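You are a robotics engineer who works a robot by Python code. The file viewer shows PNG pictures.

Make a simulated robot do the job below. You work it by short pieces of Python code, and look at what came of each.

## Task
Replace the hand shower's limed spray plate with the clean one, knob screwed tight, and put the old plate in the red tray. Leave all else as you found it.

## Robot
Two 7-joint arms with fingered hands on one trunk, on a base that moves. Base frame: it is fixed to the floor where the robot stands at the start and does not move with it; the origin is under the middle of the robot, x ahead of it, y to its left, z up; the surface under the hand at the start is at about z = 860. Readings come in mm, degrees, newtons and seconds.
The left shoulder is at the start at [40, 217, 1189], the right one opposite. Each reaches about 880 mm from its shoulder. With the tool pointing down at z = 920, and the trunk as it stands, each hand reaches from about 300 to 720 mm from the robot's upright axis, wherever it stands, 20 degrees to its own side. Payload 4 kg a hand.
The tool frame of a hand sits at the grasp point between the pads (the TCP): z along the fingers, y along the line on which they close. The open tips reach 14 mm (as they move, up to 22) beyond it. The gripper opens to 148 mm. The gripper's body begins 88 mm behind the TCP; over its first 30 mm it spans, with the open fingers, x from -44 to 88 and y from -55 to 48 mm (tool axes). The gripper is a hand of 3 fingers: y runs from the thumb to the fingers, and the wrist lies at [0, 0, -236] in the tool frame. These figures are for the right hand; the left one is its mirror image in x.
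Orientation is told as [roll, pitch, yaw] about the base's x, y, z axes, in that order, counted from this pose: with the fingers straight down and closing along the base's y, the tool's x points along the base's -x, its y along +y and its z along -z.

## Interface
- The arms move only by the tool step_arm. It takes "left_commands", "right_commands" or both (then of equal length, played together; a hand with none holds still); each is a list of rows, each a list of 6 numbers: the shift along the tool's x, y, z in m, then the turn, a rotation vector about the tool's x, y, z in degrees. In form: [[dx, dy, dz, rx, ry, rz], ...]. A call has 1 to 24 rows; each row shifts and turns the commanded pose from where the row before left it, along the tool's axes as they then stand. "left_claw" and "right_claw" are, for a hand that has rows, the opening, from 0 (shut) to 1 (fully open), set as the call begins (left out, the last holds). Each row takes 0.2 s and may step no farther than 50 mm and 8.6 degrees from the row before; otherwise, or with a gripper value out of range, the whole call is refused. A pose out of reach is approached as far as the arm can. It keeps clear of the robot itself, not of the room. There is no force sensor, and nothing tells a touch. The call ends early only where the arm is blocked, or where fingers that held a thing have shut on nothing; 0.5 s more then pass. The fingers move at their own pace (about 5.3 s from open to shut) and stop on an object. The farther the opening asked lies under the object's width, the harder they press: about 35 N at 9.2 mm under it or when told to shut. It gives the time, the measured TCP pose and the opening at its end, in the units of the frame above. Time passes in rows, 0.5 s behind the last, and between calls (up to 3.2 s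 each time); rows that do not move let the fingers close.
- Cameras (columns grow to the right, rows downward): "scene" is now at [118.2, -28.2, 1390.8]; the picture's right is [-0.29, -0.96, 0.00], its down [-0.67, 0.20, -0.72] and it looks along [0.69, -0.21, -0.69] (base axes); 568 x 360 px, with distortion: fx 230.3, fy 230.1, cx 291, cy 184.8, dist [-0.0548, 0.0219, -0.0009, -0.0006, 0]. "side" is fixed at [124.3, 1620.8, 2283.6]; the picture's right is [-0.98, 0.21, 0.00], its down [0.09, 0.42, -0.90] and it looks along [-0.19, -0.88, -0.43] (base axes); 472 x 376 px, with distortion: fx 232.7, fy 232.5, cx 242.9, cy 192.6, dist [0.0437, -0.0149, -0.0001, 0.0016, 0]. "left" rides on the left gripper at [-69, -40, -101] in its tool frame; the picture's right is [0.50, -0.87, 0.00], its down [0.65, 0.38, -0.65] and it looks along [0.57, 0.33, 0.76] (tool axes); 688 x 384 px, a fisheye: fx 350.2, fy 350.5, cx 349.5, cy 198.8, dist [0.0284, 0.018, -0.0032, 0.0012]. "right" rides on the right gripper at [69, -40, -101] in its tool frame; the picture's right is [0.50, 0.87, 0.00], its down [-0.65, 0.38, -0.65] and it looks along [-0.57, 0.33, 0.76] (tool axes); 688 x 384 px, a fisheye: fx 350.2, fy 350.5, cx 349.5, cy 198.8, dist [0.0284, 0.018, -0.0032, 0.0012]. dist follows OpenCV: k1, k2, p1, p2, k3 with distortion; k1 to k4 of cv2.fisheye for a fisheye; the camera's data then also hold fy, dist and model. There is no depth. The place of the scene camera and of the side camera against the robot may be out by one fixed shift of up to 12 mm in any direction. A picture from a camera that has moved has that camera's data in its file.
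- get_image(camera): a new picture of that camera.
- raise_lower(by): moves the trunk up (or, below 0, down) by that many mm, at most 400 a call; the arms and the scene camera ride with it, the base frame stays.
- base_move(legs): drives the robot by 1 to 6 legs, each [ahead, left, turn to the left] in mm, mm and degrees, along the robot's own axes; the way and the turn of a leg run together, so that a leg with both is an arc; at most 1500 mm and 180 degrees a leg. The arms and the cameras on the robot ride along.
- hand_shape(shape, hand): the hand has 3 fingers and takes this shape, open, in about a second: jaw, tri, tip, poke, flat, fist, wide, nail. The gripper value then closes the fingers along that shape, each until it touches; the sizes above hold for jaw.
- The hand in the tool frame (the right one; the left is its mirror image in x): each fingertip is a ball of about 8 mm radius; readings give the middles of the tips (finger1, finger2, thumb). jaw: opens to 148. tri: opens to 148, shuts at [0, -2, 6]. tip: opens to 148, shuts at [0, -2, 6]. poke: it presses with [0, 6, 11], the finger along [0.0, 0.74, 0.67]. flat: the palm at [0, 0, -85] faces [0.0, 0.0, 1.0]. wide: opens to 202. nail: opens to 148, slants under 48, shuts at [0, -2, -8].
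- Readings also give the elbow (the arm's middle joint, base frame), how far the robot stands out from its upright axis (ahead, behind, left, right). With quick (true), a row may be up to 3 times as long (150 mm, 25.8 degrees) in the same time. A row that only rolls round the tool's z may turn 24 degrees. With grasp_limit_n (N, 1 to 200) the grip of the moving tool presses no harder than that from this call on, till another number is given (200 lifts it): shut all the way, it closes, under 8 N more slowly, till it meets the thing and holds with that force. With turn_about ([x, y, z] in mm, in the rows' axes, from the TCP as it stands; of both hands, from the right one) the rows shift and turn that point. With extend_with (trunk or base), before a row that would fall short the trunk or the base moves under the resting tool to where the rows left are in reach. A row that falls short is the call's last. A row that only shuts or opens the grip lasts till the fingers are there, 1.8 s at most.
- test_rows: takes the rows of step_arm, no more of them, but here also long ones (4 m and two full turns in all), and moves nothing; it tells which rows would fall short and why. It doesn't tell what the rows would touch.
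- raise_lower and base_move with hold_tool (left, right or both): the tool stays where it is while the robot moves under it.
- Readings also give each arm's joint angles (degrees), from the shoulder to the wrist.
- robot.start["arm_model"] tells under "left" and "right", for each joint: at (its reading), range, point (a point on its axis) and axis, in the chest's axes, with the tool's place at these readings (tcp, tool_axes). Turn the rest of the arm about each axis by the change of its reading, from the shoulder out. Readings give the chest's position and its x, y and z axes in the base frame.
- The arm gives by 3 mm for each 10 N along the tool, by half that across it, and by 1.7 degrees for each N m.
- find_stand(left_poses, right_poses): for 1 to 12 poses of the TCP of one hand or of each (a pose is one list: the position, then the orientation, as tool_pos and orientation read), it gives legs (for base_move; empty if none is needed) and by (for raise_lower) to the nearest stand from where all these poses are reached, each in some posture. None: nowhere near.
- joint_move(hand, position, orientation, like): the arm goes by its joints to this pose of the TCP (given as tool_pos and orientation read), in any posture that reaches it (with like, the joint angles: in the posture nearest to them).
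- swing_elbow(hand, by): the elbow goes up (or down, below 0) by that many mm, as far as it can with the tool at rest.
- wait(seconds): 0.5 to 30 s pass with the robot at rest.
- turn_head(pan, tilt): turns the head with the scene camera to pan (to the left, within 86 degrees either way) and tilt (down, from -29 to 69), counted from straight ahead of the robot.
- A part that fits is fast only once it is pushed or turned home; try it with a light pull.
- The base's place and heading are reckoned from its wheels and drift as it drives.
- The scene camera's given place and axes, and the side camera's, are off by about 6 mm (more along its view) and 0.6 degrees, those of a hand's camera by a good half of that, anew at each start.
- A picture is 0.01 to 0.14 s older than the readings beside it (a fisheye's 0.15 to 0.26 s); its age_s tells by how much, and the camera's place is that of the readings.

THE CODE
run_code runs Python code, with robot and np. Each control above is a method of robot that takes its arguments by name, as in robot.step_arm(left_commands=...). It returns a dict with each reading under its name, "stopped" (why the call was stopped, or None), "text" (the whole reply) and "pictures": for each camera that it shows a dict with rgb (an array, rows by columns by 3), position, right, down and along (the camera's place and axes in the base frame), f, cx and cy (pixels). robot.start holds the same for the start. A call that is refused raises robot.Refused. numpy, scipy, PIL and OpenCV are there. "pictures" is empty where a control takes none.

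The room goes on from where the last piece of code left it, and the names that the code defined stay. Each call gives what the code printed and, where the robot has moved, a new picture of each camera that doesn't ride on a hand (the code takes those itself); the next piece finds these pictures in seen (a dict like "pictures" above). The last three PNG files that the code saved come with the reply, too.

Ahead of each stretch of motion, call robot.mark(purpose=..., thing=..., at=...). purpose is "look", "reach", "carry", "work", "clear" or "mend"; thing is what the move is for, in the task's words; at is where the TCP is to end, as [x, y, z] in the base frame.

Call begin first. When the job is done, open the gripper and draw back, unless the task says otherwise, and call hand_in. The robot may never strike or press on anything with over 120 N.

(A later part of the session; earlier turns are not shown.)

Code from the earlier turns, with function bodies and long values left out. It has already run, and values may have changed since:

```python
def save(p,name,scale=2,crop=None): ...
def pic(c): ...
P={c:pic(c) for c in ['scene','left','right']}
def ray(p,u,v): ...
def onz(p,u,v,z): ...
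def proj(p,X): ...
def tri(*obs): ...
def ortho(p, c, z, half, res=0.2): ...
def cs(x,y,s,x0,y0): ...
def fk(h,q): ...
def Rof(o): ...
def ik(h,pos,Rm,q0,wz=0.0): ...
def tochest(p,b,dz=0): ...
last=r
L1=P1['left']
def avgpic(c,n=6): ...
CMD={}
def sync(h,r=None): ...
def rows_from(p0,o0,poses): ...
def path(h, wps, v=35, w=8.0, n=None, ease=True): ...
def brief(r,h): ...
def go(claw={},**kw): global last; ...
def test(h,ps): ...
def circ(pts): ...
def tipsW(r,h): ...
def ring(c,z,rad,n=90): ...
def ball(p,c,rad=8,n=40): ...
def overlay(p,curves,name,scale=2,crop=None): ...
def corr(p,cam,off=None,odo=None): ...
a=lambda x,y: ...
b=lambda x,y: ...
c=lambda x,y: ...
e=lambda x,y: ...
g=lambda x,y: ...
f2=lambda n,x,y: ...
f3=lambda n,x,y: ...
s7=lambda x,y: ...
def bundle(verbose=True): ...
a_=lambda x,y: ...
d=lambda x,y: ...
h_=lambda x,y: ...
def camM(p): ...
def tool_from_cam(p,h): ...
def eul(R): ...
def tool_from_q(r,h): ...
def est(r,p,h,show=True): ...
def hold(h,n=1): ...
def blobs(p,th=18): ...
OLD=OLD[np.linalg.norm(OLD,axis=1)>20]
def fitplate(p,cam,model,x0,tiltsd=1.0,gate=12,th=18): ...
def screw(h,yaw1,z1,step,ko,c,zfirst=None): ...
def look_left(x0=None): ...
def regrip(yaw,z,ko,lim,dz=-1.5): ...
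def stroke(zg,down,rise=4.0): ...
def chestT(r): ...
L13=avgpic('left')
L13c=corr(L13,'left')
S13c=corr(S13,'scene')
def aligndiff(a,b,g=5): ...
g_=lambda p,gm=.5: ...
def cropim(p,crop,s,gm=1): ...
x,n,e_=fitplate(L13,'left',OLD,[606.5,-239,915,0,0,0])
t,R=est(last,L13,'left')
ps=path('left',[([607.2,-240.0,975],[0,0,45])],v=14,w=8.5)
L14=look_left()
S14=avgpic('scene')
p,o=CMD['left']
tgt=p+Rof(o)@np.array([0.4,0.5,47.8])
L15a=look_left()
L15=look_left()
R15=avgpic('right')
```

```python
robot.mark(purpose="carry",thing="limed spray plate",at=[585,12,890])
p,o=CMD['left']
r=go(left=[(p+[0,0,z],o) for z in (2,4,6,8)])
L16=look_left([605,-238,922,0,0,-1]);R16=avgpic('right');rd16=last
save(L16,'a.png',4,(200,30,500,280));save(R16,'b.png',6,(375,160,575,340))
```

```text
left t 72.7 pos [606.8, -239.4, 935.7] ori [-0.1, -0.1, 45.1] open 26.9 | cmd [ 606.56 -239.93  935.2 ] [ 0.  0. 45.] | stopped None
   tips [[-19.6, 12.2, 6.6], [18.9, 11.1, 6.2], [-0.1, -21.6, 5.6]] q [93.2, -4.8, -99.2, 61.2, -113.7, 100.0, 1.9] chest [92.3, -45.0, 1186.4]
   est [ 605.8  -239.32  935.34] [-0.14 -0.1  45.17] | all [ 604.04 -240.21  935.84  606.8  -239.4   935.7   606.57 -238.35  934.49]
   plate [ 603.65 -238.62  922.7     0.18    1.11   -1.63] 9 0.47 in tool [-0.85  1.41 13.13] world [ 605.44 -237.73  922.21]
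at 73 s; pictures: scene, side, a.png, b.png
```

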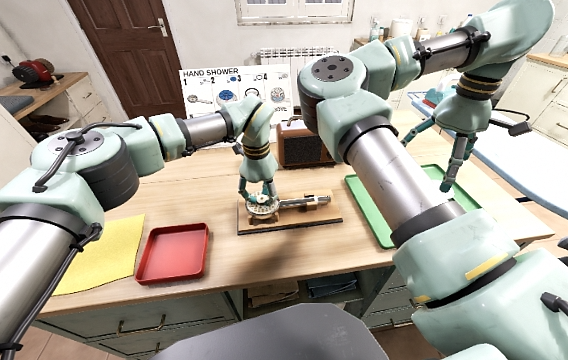

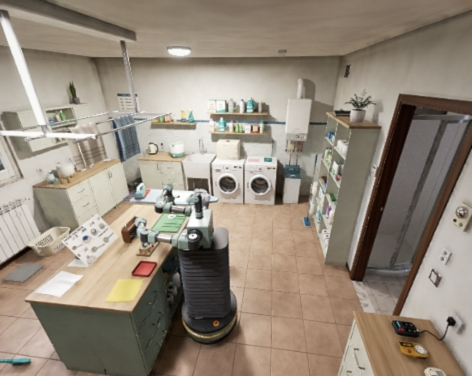

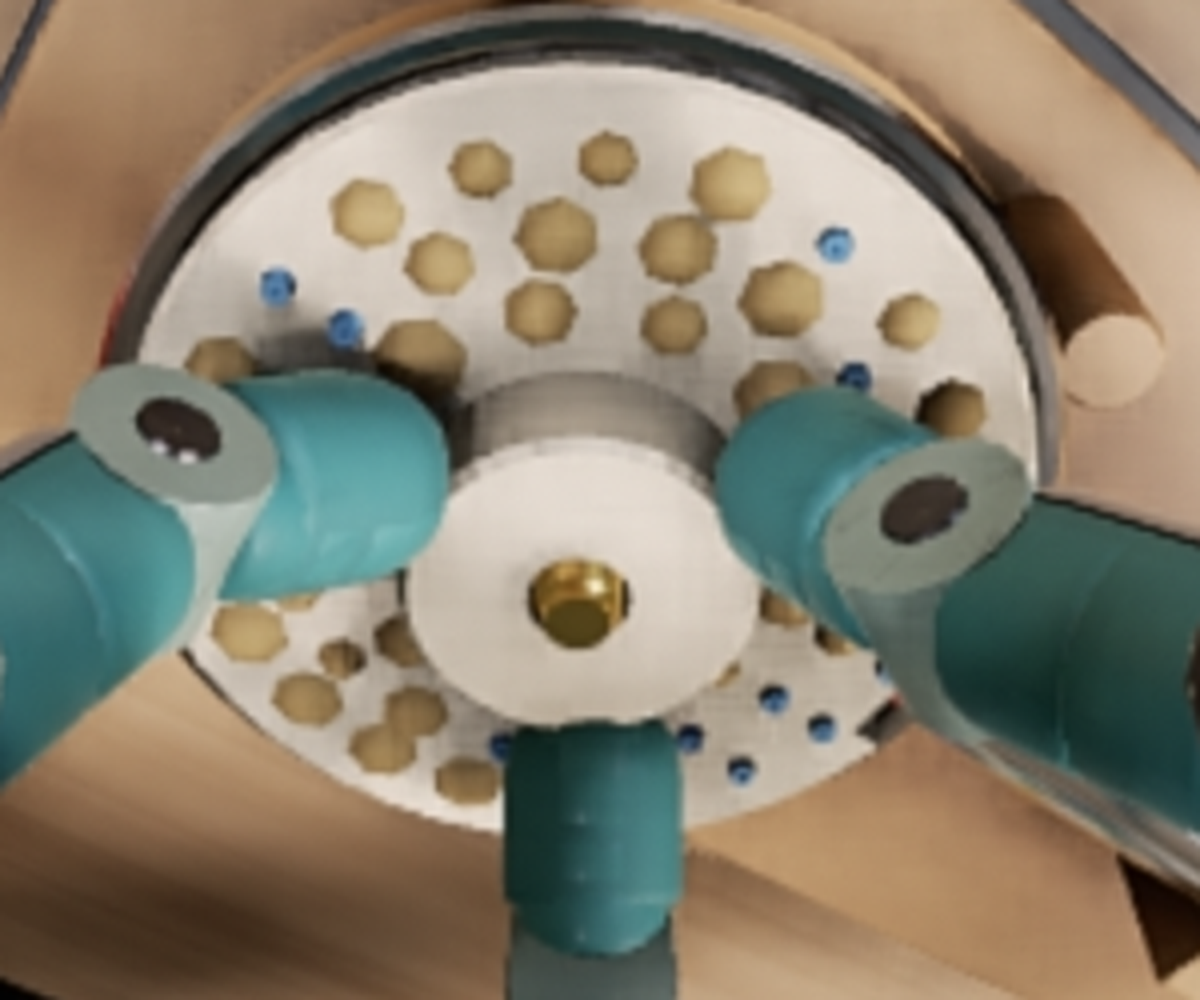

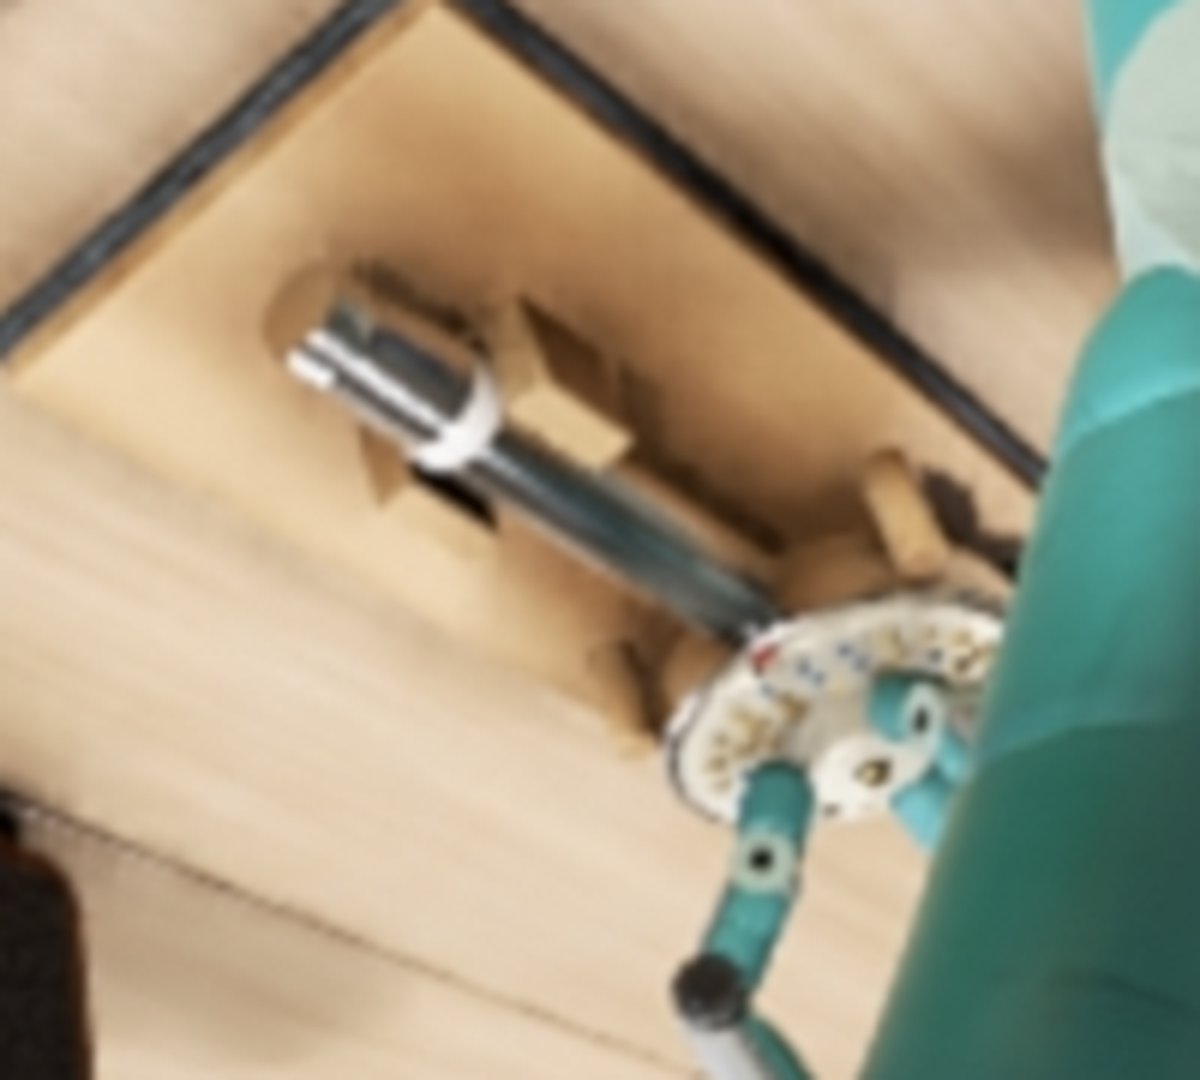

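```python
p,o=CMD['left']
r=go(left=[(p+[0,0,z],o) for z in (3,7,11,15,19,23,28,34)])
L17=look_left([605,-238,956,0,0,-1]);R17=avgpic('right');S17=avgpic('scene');rd17=last
save(L17,'a.png',4,(200,0,500,280));save(R17,'b.png',6,(375,160,575,360));save(S17,'c.png',10,(215,150,315,240))
L1c=corr(L1,'left')
for u,v,w in [((918,243),(537,73),(624,669)),((1140,418),(281,240),(456,686)),((1369,195),(672,358),(412,845))][:2]:
    print(tri((L13c,*cs(*u,2,0,0)),(L1c,*cs(*v,2,0,0)),(S13c,*cs(*w,3,0,0))))
cs_=[onz(L1c,*cs(*v,2,0,0),893) for v in [(537,73),(281,240),(438,434),(672,360)]];print(cs_,np.mean(cs_,0))
```

```text
left t 74.8 pos [606.8, -239.9, 968.9] ori [-0.1, -0.1, 45.1] open 26.9 | cmd [ 606.56 -239.93  969.2 ] [ 0.  0. 45.] | stopped None
   tips [[-19.6, 12.2, 6.6], [18.9, 11.1, 6.2], [-0.1, -21.6, 5.6]] q [96.7, -4.9, -98.6, 60.8, -112.0, 102.6, 0.1] chest [92.3, -45.0, 1186.4]
   est [ 606.45 -239.44  968.81] [-0.2 -0.1 45.2] | all [ 605.05 -239.16  969.3   606.8  -239.9   968.9   607.5  -239.27  968.23]
   plate [ 604.65 -237.6   956.06    0.28    1.21   -1.6 ] 9 0.44 in tool [-0.82  1.4  13.24] world [ 606.08 -237.89  955.57]
(array([631.04, -83.97, 884.25]), [4.1, 2.0, 2.6])
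(array([674.26,  52.18, 897.09]), [2.4, 2.1, 0.7])
[array([633.26, -87.52, 893.  ]), array([674. ,  58.3, 893. ]), array([544.58, 103.11, 893.  ]), array([494.44, -30.09, 893.  ])] [586.57  10.95 893.  ]
at 75 s; pictures: scene, side, a.png, b.png, c.png
```

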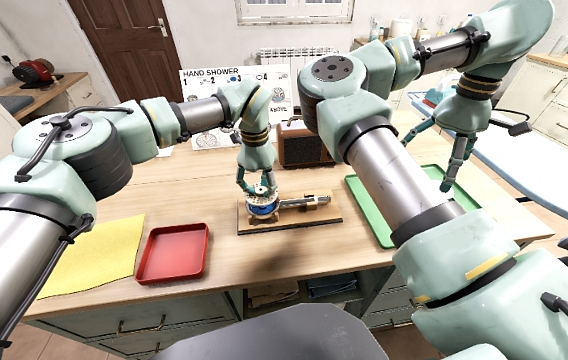

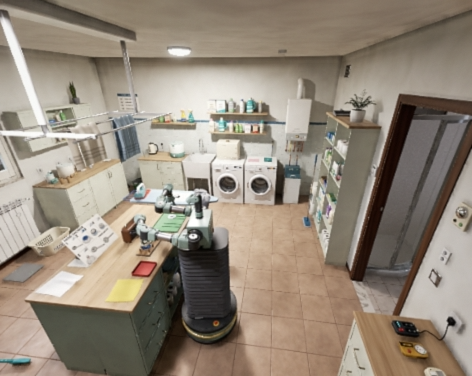

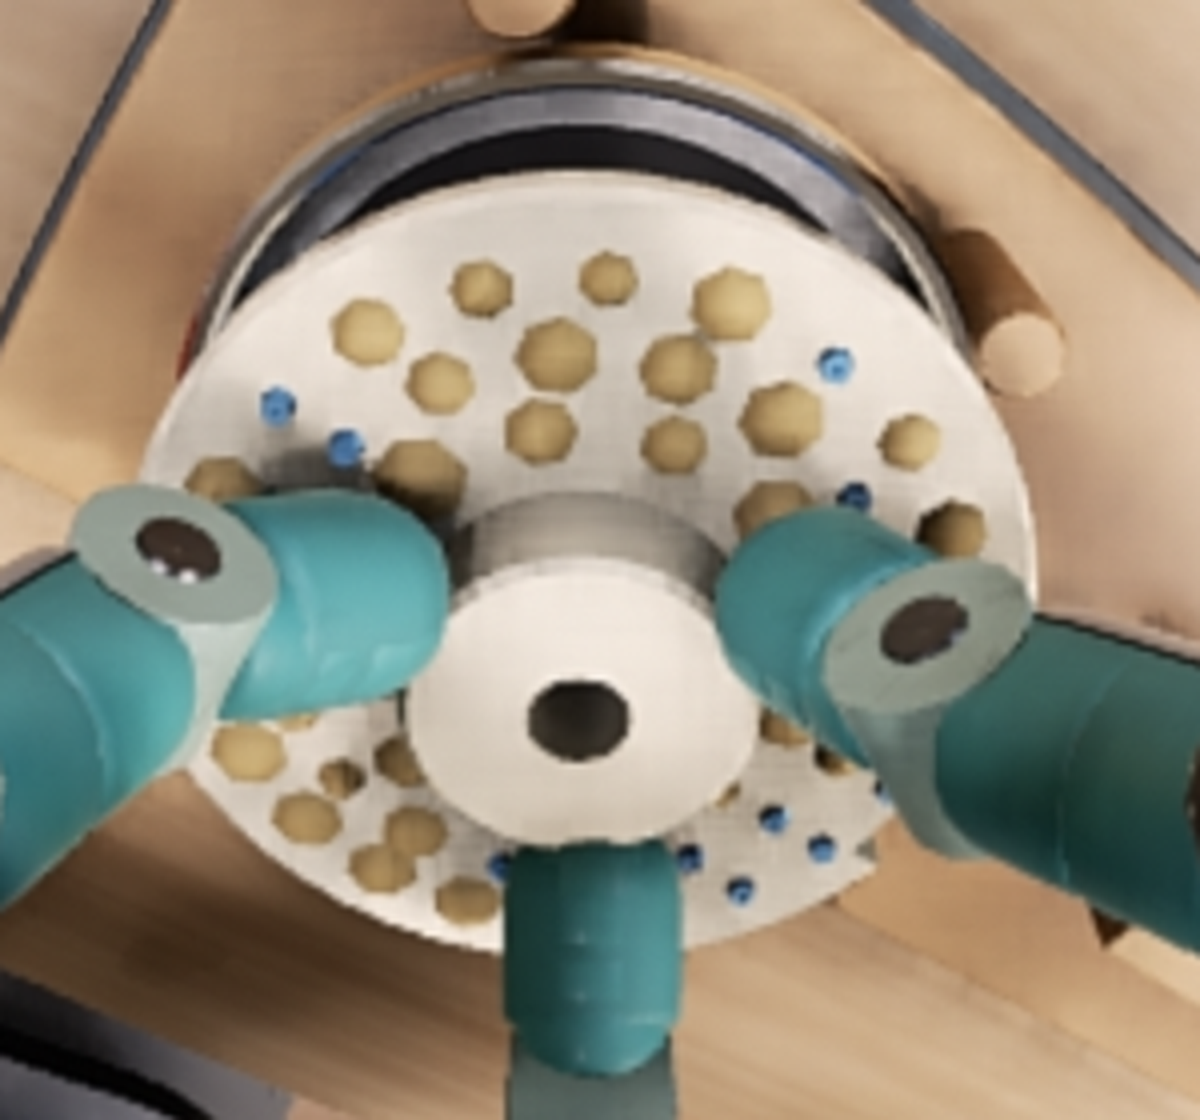

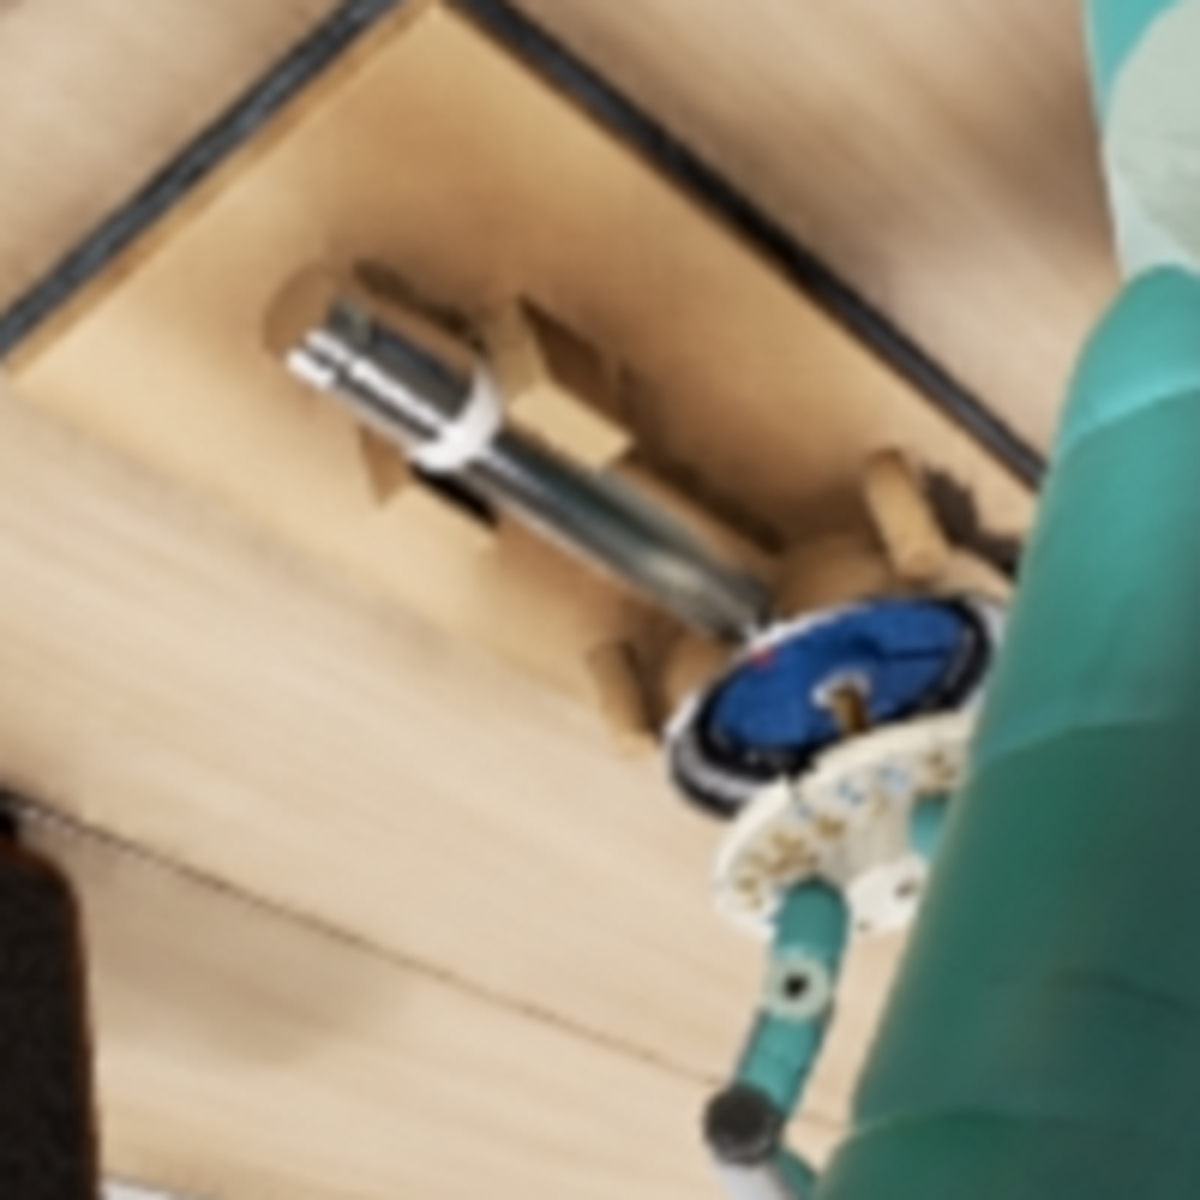

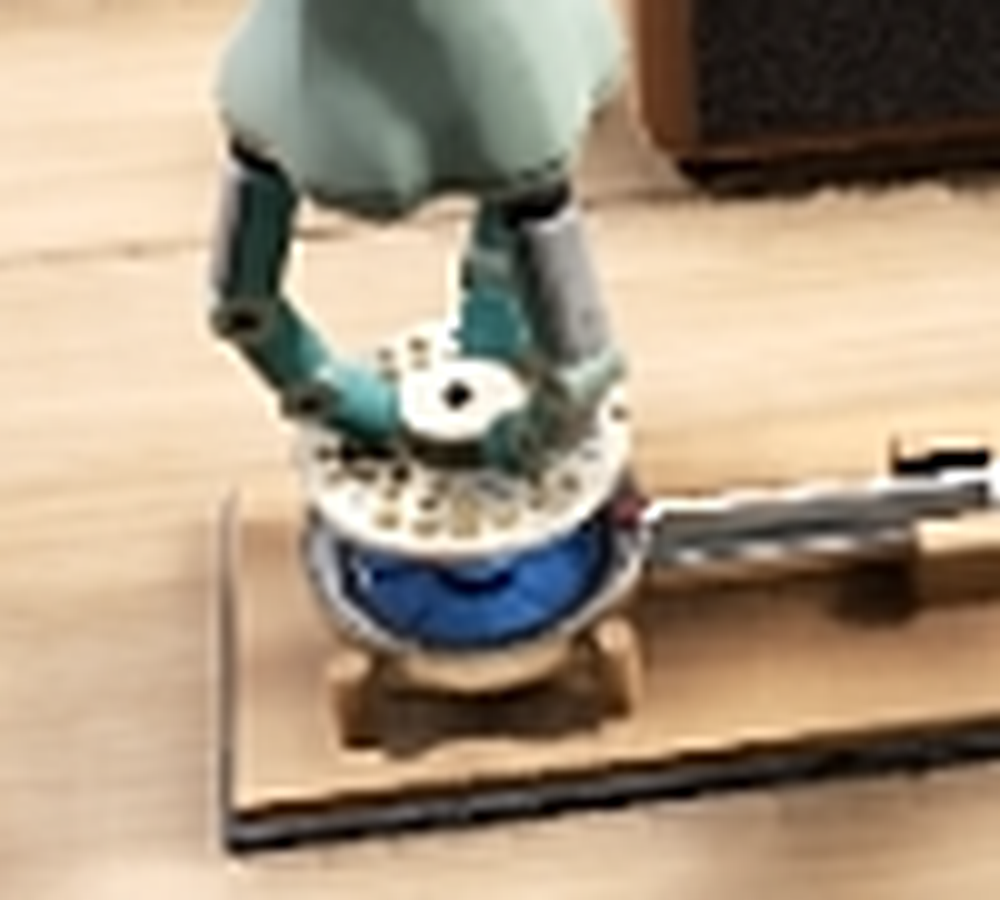

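```python
o=np.array([0,0,45.])
ps=path('left',[([604,-215,974],o),([590,-25,945],o),([586.5,10,915],o)],v=24)
ps+=[(np.array([586.5,10,z]),o) for z in (905,897,891,887,885)]
r=go(left=ps)
L18=look_left([586,12,872,0,0,-1]);R18=avgpic('right');S18=avgpic('scene');D18=avgpic('side');rd18=last
save(L18,'a.png',2);save(S18,'scene.png',3);save(D18,'b.png',7,(20,180,270,356))
```

```text
left t 78.7 pos [585.7, 10.2, 885.7] ori [-0.3, -0.1, 45.0] open 26.4 | cmd [586.5  10.  885. ] [ 0.  0. 45.] | stopped None
   tips [[-20.0, 12.0, 7.2], [18.9, 11.1, 6.2], [-0.1, -21.6, 5.6]] q [89.7, 35.3, -101.8, 105.9, -122.1, 93.7, 10.2] chest [92.6, -43.3, 1188.7]
   est [586.24  10.66 885.48] [-0.32 -0.1  45.1 ] | all [585.58  10.7  885.16 585.7   10.2  885.7  587.44  11.08 885.57]
   plate [585.27  12.17 871.83  -0.53   0.76  -1.75] 8 0.31 in tool [-0.82  1.31 13.33] world [585.96  12.13 872.15]
at 79 s; pictures: scene, side, a.png, scene.png, b.png
```

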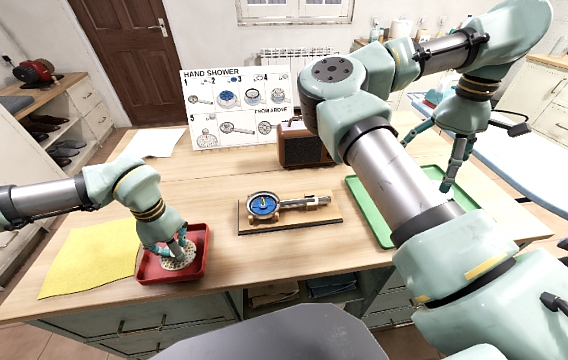

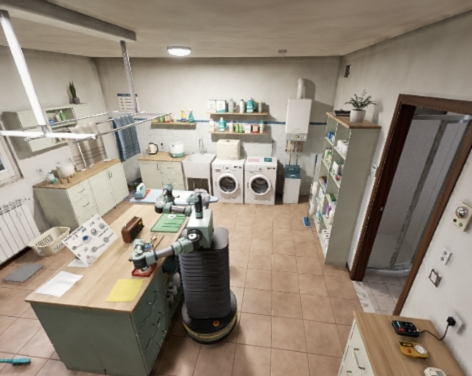

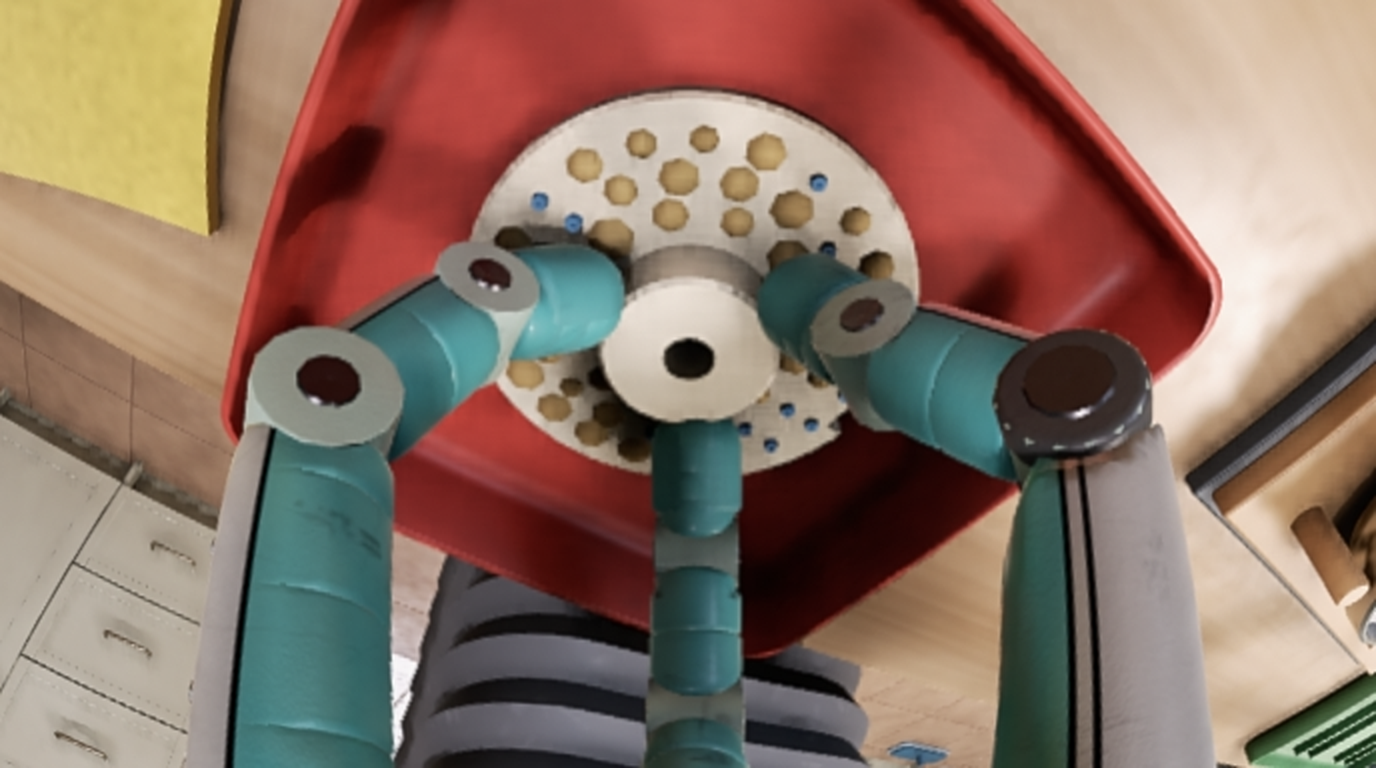

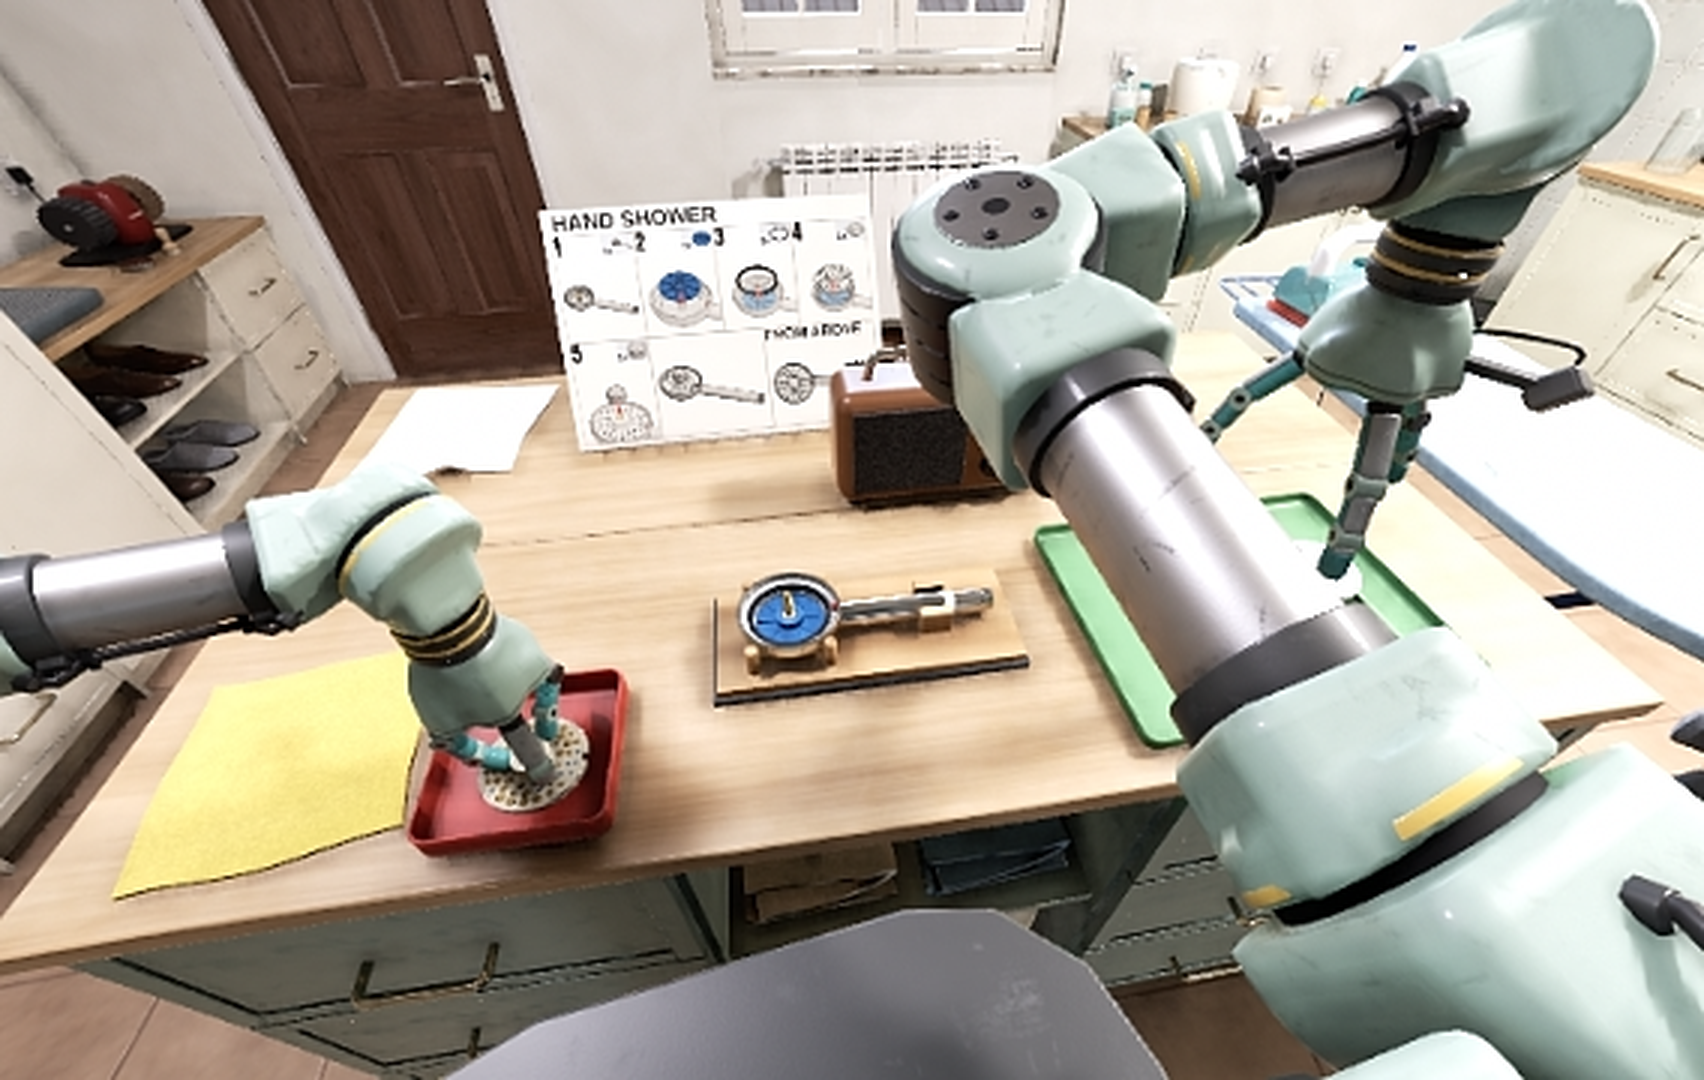

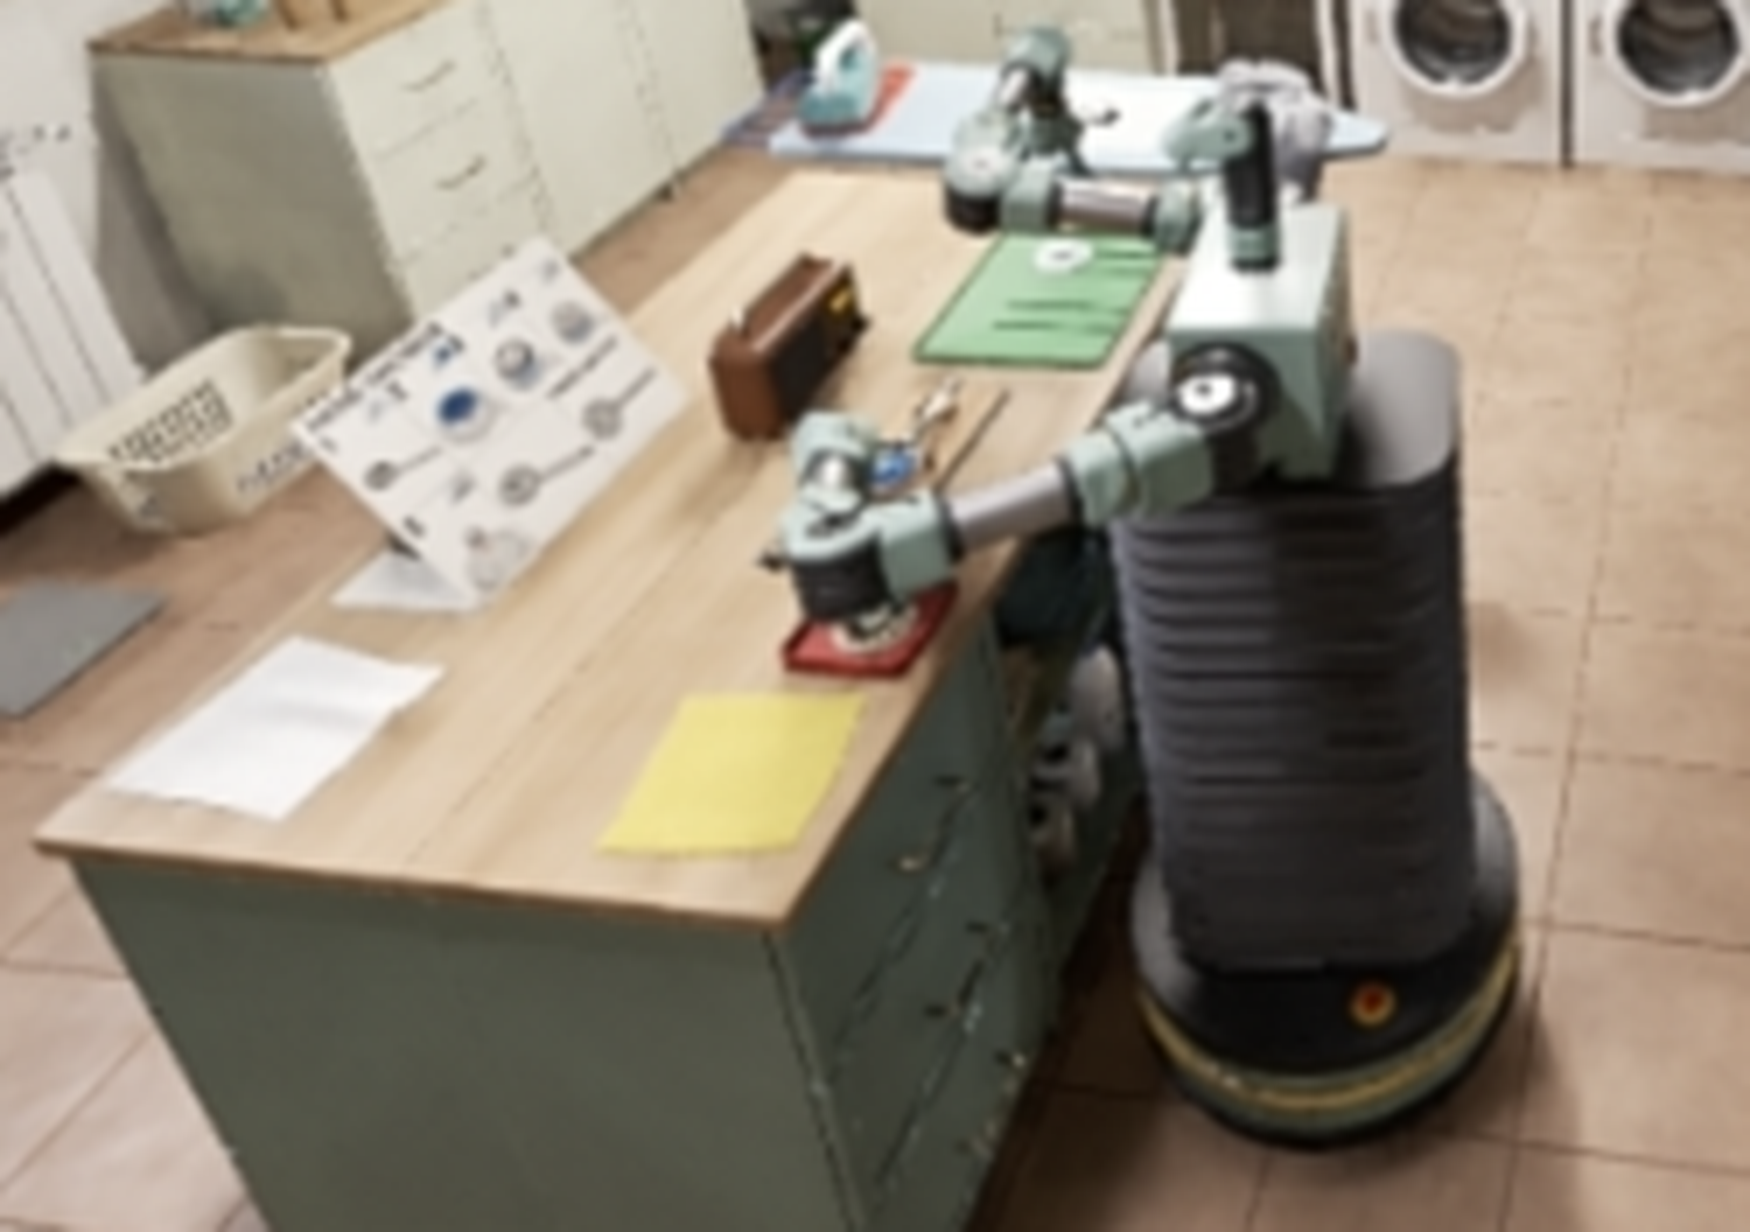

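```python
p,o=CMD['left']
go(left=[(p+[0,0,-1.5],o),(p+[0,0,-3],o)])
La=look_left([586,12,869,0,0,-1])
robot.mark(purpose="clear",thing="limed spray plate",at=[586,10,1010])
go(left=hold('left',1),claw={'left':0.36})
Lb=look_left([586,12,868,0,0,-1])
save(La,'a.png',2);save(Lb,'b.png',2)
d=np.abs(D18['rgb'].astype(float)-P['side']['rgb']*(D18['rgb'].mean()/P['side']['rgb'].mean()))
save(aligndiff(D18['rgb'],P['side']['rgb'],16),'c.png',5,(0,150,400,376))
```

```text
left t 79.2 pos [587.9, 9.8, 885.4] ori [-0.2, -0.2, 45.1] open 26.8 | cmd [586.5  10.  882. ] [ 0.  0. 45.] | stopped None
   tips [[-19.9, 10.6, 6.4], [18.9, 11.1, 6.2], [-0.1, -21.6, 5.6]] q [89.5, 35.3, -101.8, 105.7, -122.1, 93.5, 10.2] chest [90.3, -44.0, 1188.9]
   est [586.33  10.11 885.42] [-0.32 -0.15 45.15] | all [585.31  10.2  886.37 587.9    9.8  885.4  585.78  10.33 884.48]
   plate [584.9   11.7  874.32   0.63   0.3   -1.75] 8 0.34 in tool [-0.75  1.41 12.05] world [585.93  11.61 873.36]
left t 80.9 pos [586.4, 10.0, 882.2] ori [-0.2, 0.0, 45.1] open 49.5 | cmd [586.5  10.  882. ] [ 0.  0. 45.] | stopped None
   tips [[-23.1, 14.0, 3.3], [24.5, 12.8, 4.4], [0.2, -29.8, 3.0]] q [89.3, 35.3, -101.9, 105.6, -122.3, 93.3, 10.3] chest [92.4, -43.2, 1189.9]
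   est [586.82  10.52 882.62] [-0.32 -0.1  45.17] | all [585.8   10.07 882.49 586.4   10.   882.2  588.26  11.49 883.19]
   plate [585.33  11.29 873.25   0.25   0.09  -1.63] 9 0.31 in tool [-0.51  1.23  9.23] world [586.35  11.73 873.38]
at 81 s; pictures: scene, side, a.png, b.png, c.png
```

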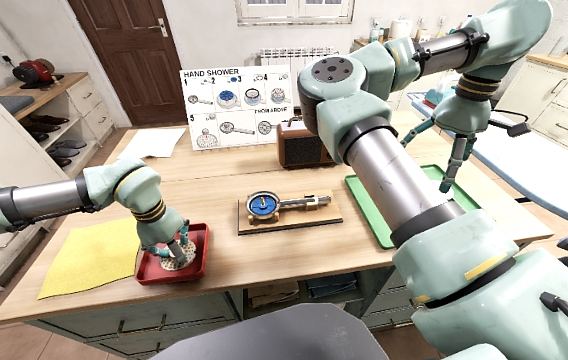

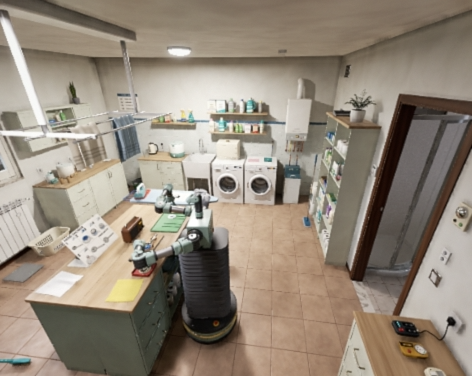

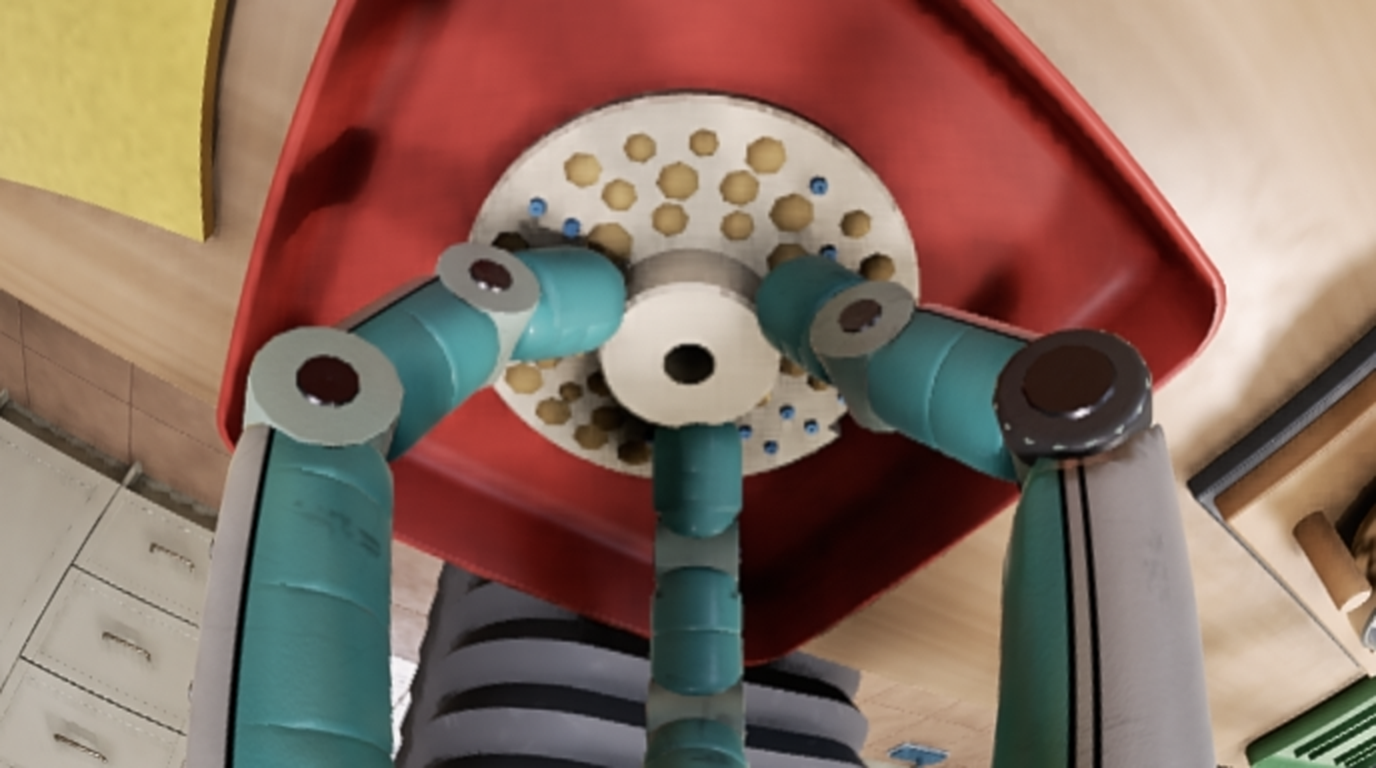

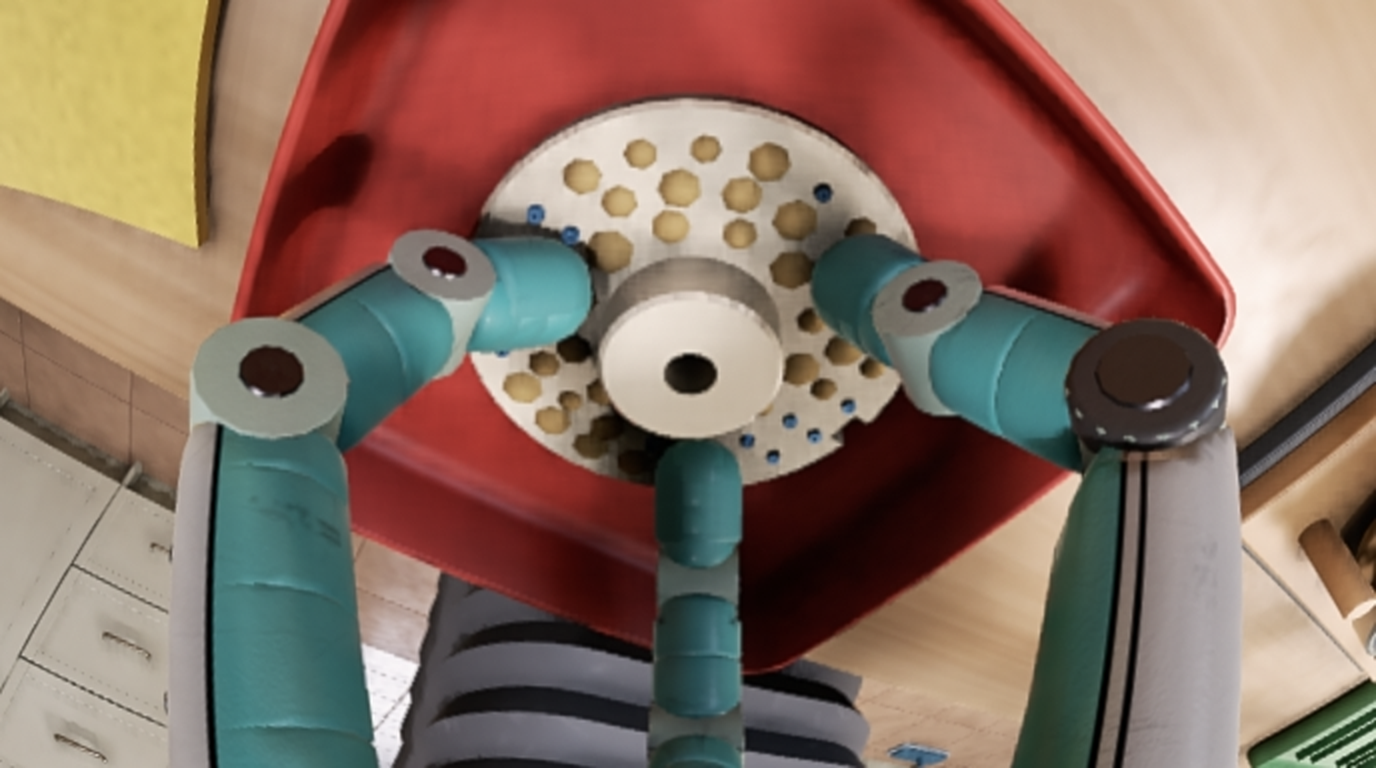

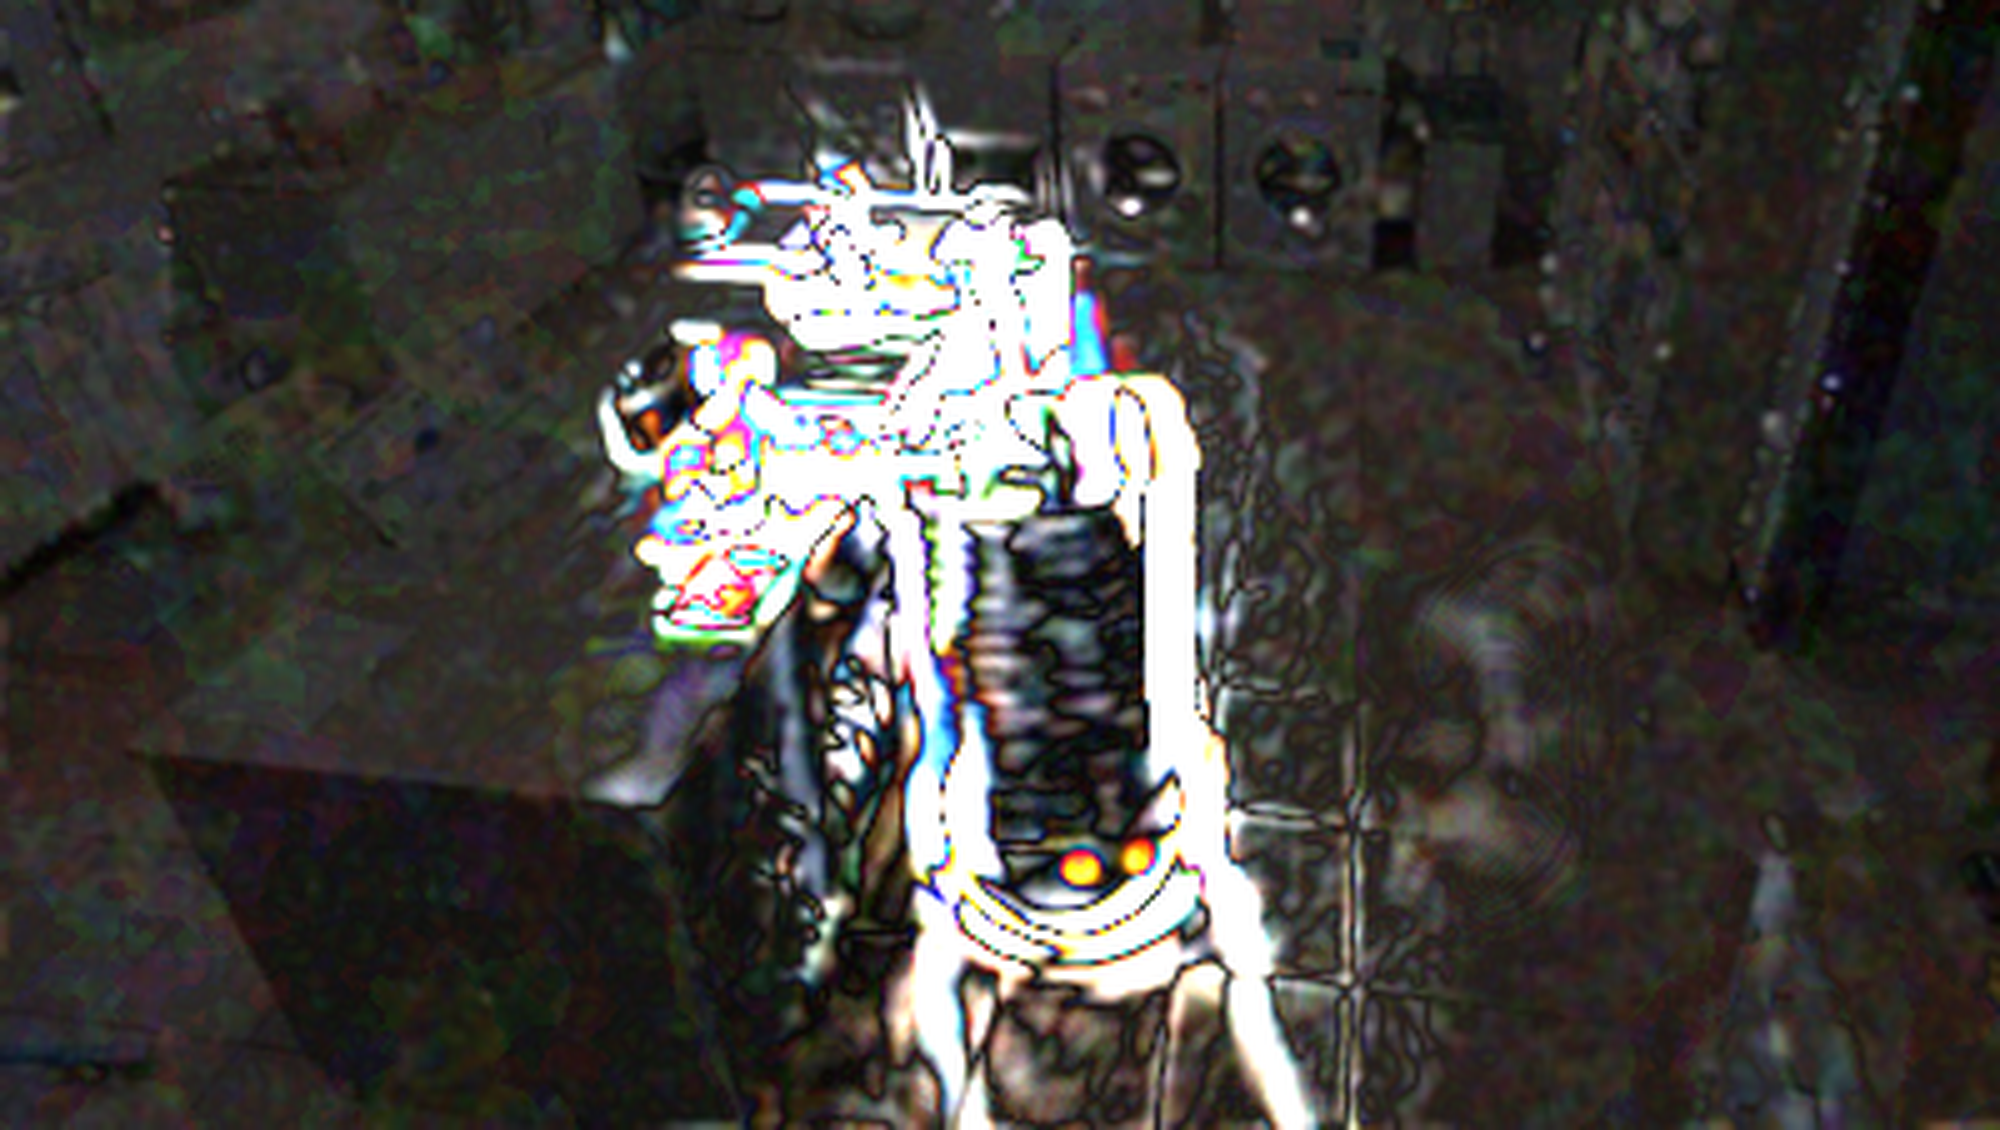

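```python
p,o=CMD['left']
ps=[(p+[0,0,5],o),(p+[0,0,18],o)];keep=CMD['left'];CMD['left']=ps[-1]
ps+=path('left',[(p+[0,3,50],o),([585,60,1040],o)],v=35);CMD['left']=keep
go(left=ps);rd19=last
L19=avgpic('left');R19=avgpic('right')
NEW=np.array([[r_*np.cos(a_),r_*np.sin(a_),0] for r_,n_ in((37.05,22),(30.05,18),(23.1,12)) for a_ in (np.arange(n_)+.5)*2*np.pi/n_])
R19c=corr(R19,'right')
for z in (875,880,885):
    h0=onz(R19c,*cs(392,262,10,80,0),z+12);n0=onz(R19c,*cs(815,420,10,80,0),z);print(z,h0,n0,np.linalg.norm((n0-h0)[:2]),np.degrees(np.arctan2(*(n0-h0)[1::-1])))
h0=onz(R19c,*cs(392,262,10,80,0),892)
for yw in (66,70,74,78): print(fitplate(R19,'right',NEW,[*h0[:2],880,0,0,yw],tiltsd=.5,gate=3,th=12))
save(L19,'a.png',2)
```

```text
left t 83.9 pos [585.1, 60.1, 1038.4] ori [-0.1, 0.0, 45.2] open 54.7 | cmd [ 585.   60. 1040.] [ 0.  0. 45.] | stopped None
   tips [[-31.2, 17.2, 6.3], [29.8, 17.3, 5.7], [0.0, -34.8, 5.5]] q [108.2, 42.9, -99.0, 108.8, -111.2, 108.0, -2.5] chest [92.5, -42.8, 1189.9]
875 [ 416.65 -783.25  887.  ] [ 429.77 -741.67  875.  ] 43.59987868345574 72.48029640102351
880 [ 414.82 -780.11  892.  ] [ 427.81 -739.31  880.  ] 42.82292274023487 72.34495119373462
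885 [ 413.   -776.98  897.  ] [ 425.85 -736.94  885.  ] 42.046214582725796 72.20460478943127
(array([ 416.64, -783.89,  875.39,   -0.04,    0.06,   72.7 ]), 35, 0.26)
(array([ 416.64, -783.89,  875.39,   -0.04,    0.06,   72.7 ]), 35, 0.26)
(array([ 416.64, -783.89,  875.39,   -0.04,    0.06,   72.7 ]), 35, 0.26)
(array([ 416.64, -783.89,  875.39,   -0.04,    0.06,   72.7 ]), 35, 0.26)
at 84 s; pictures: scene, side, a.png
```

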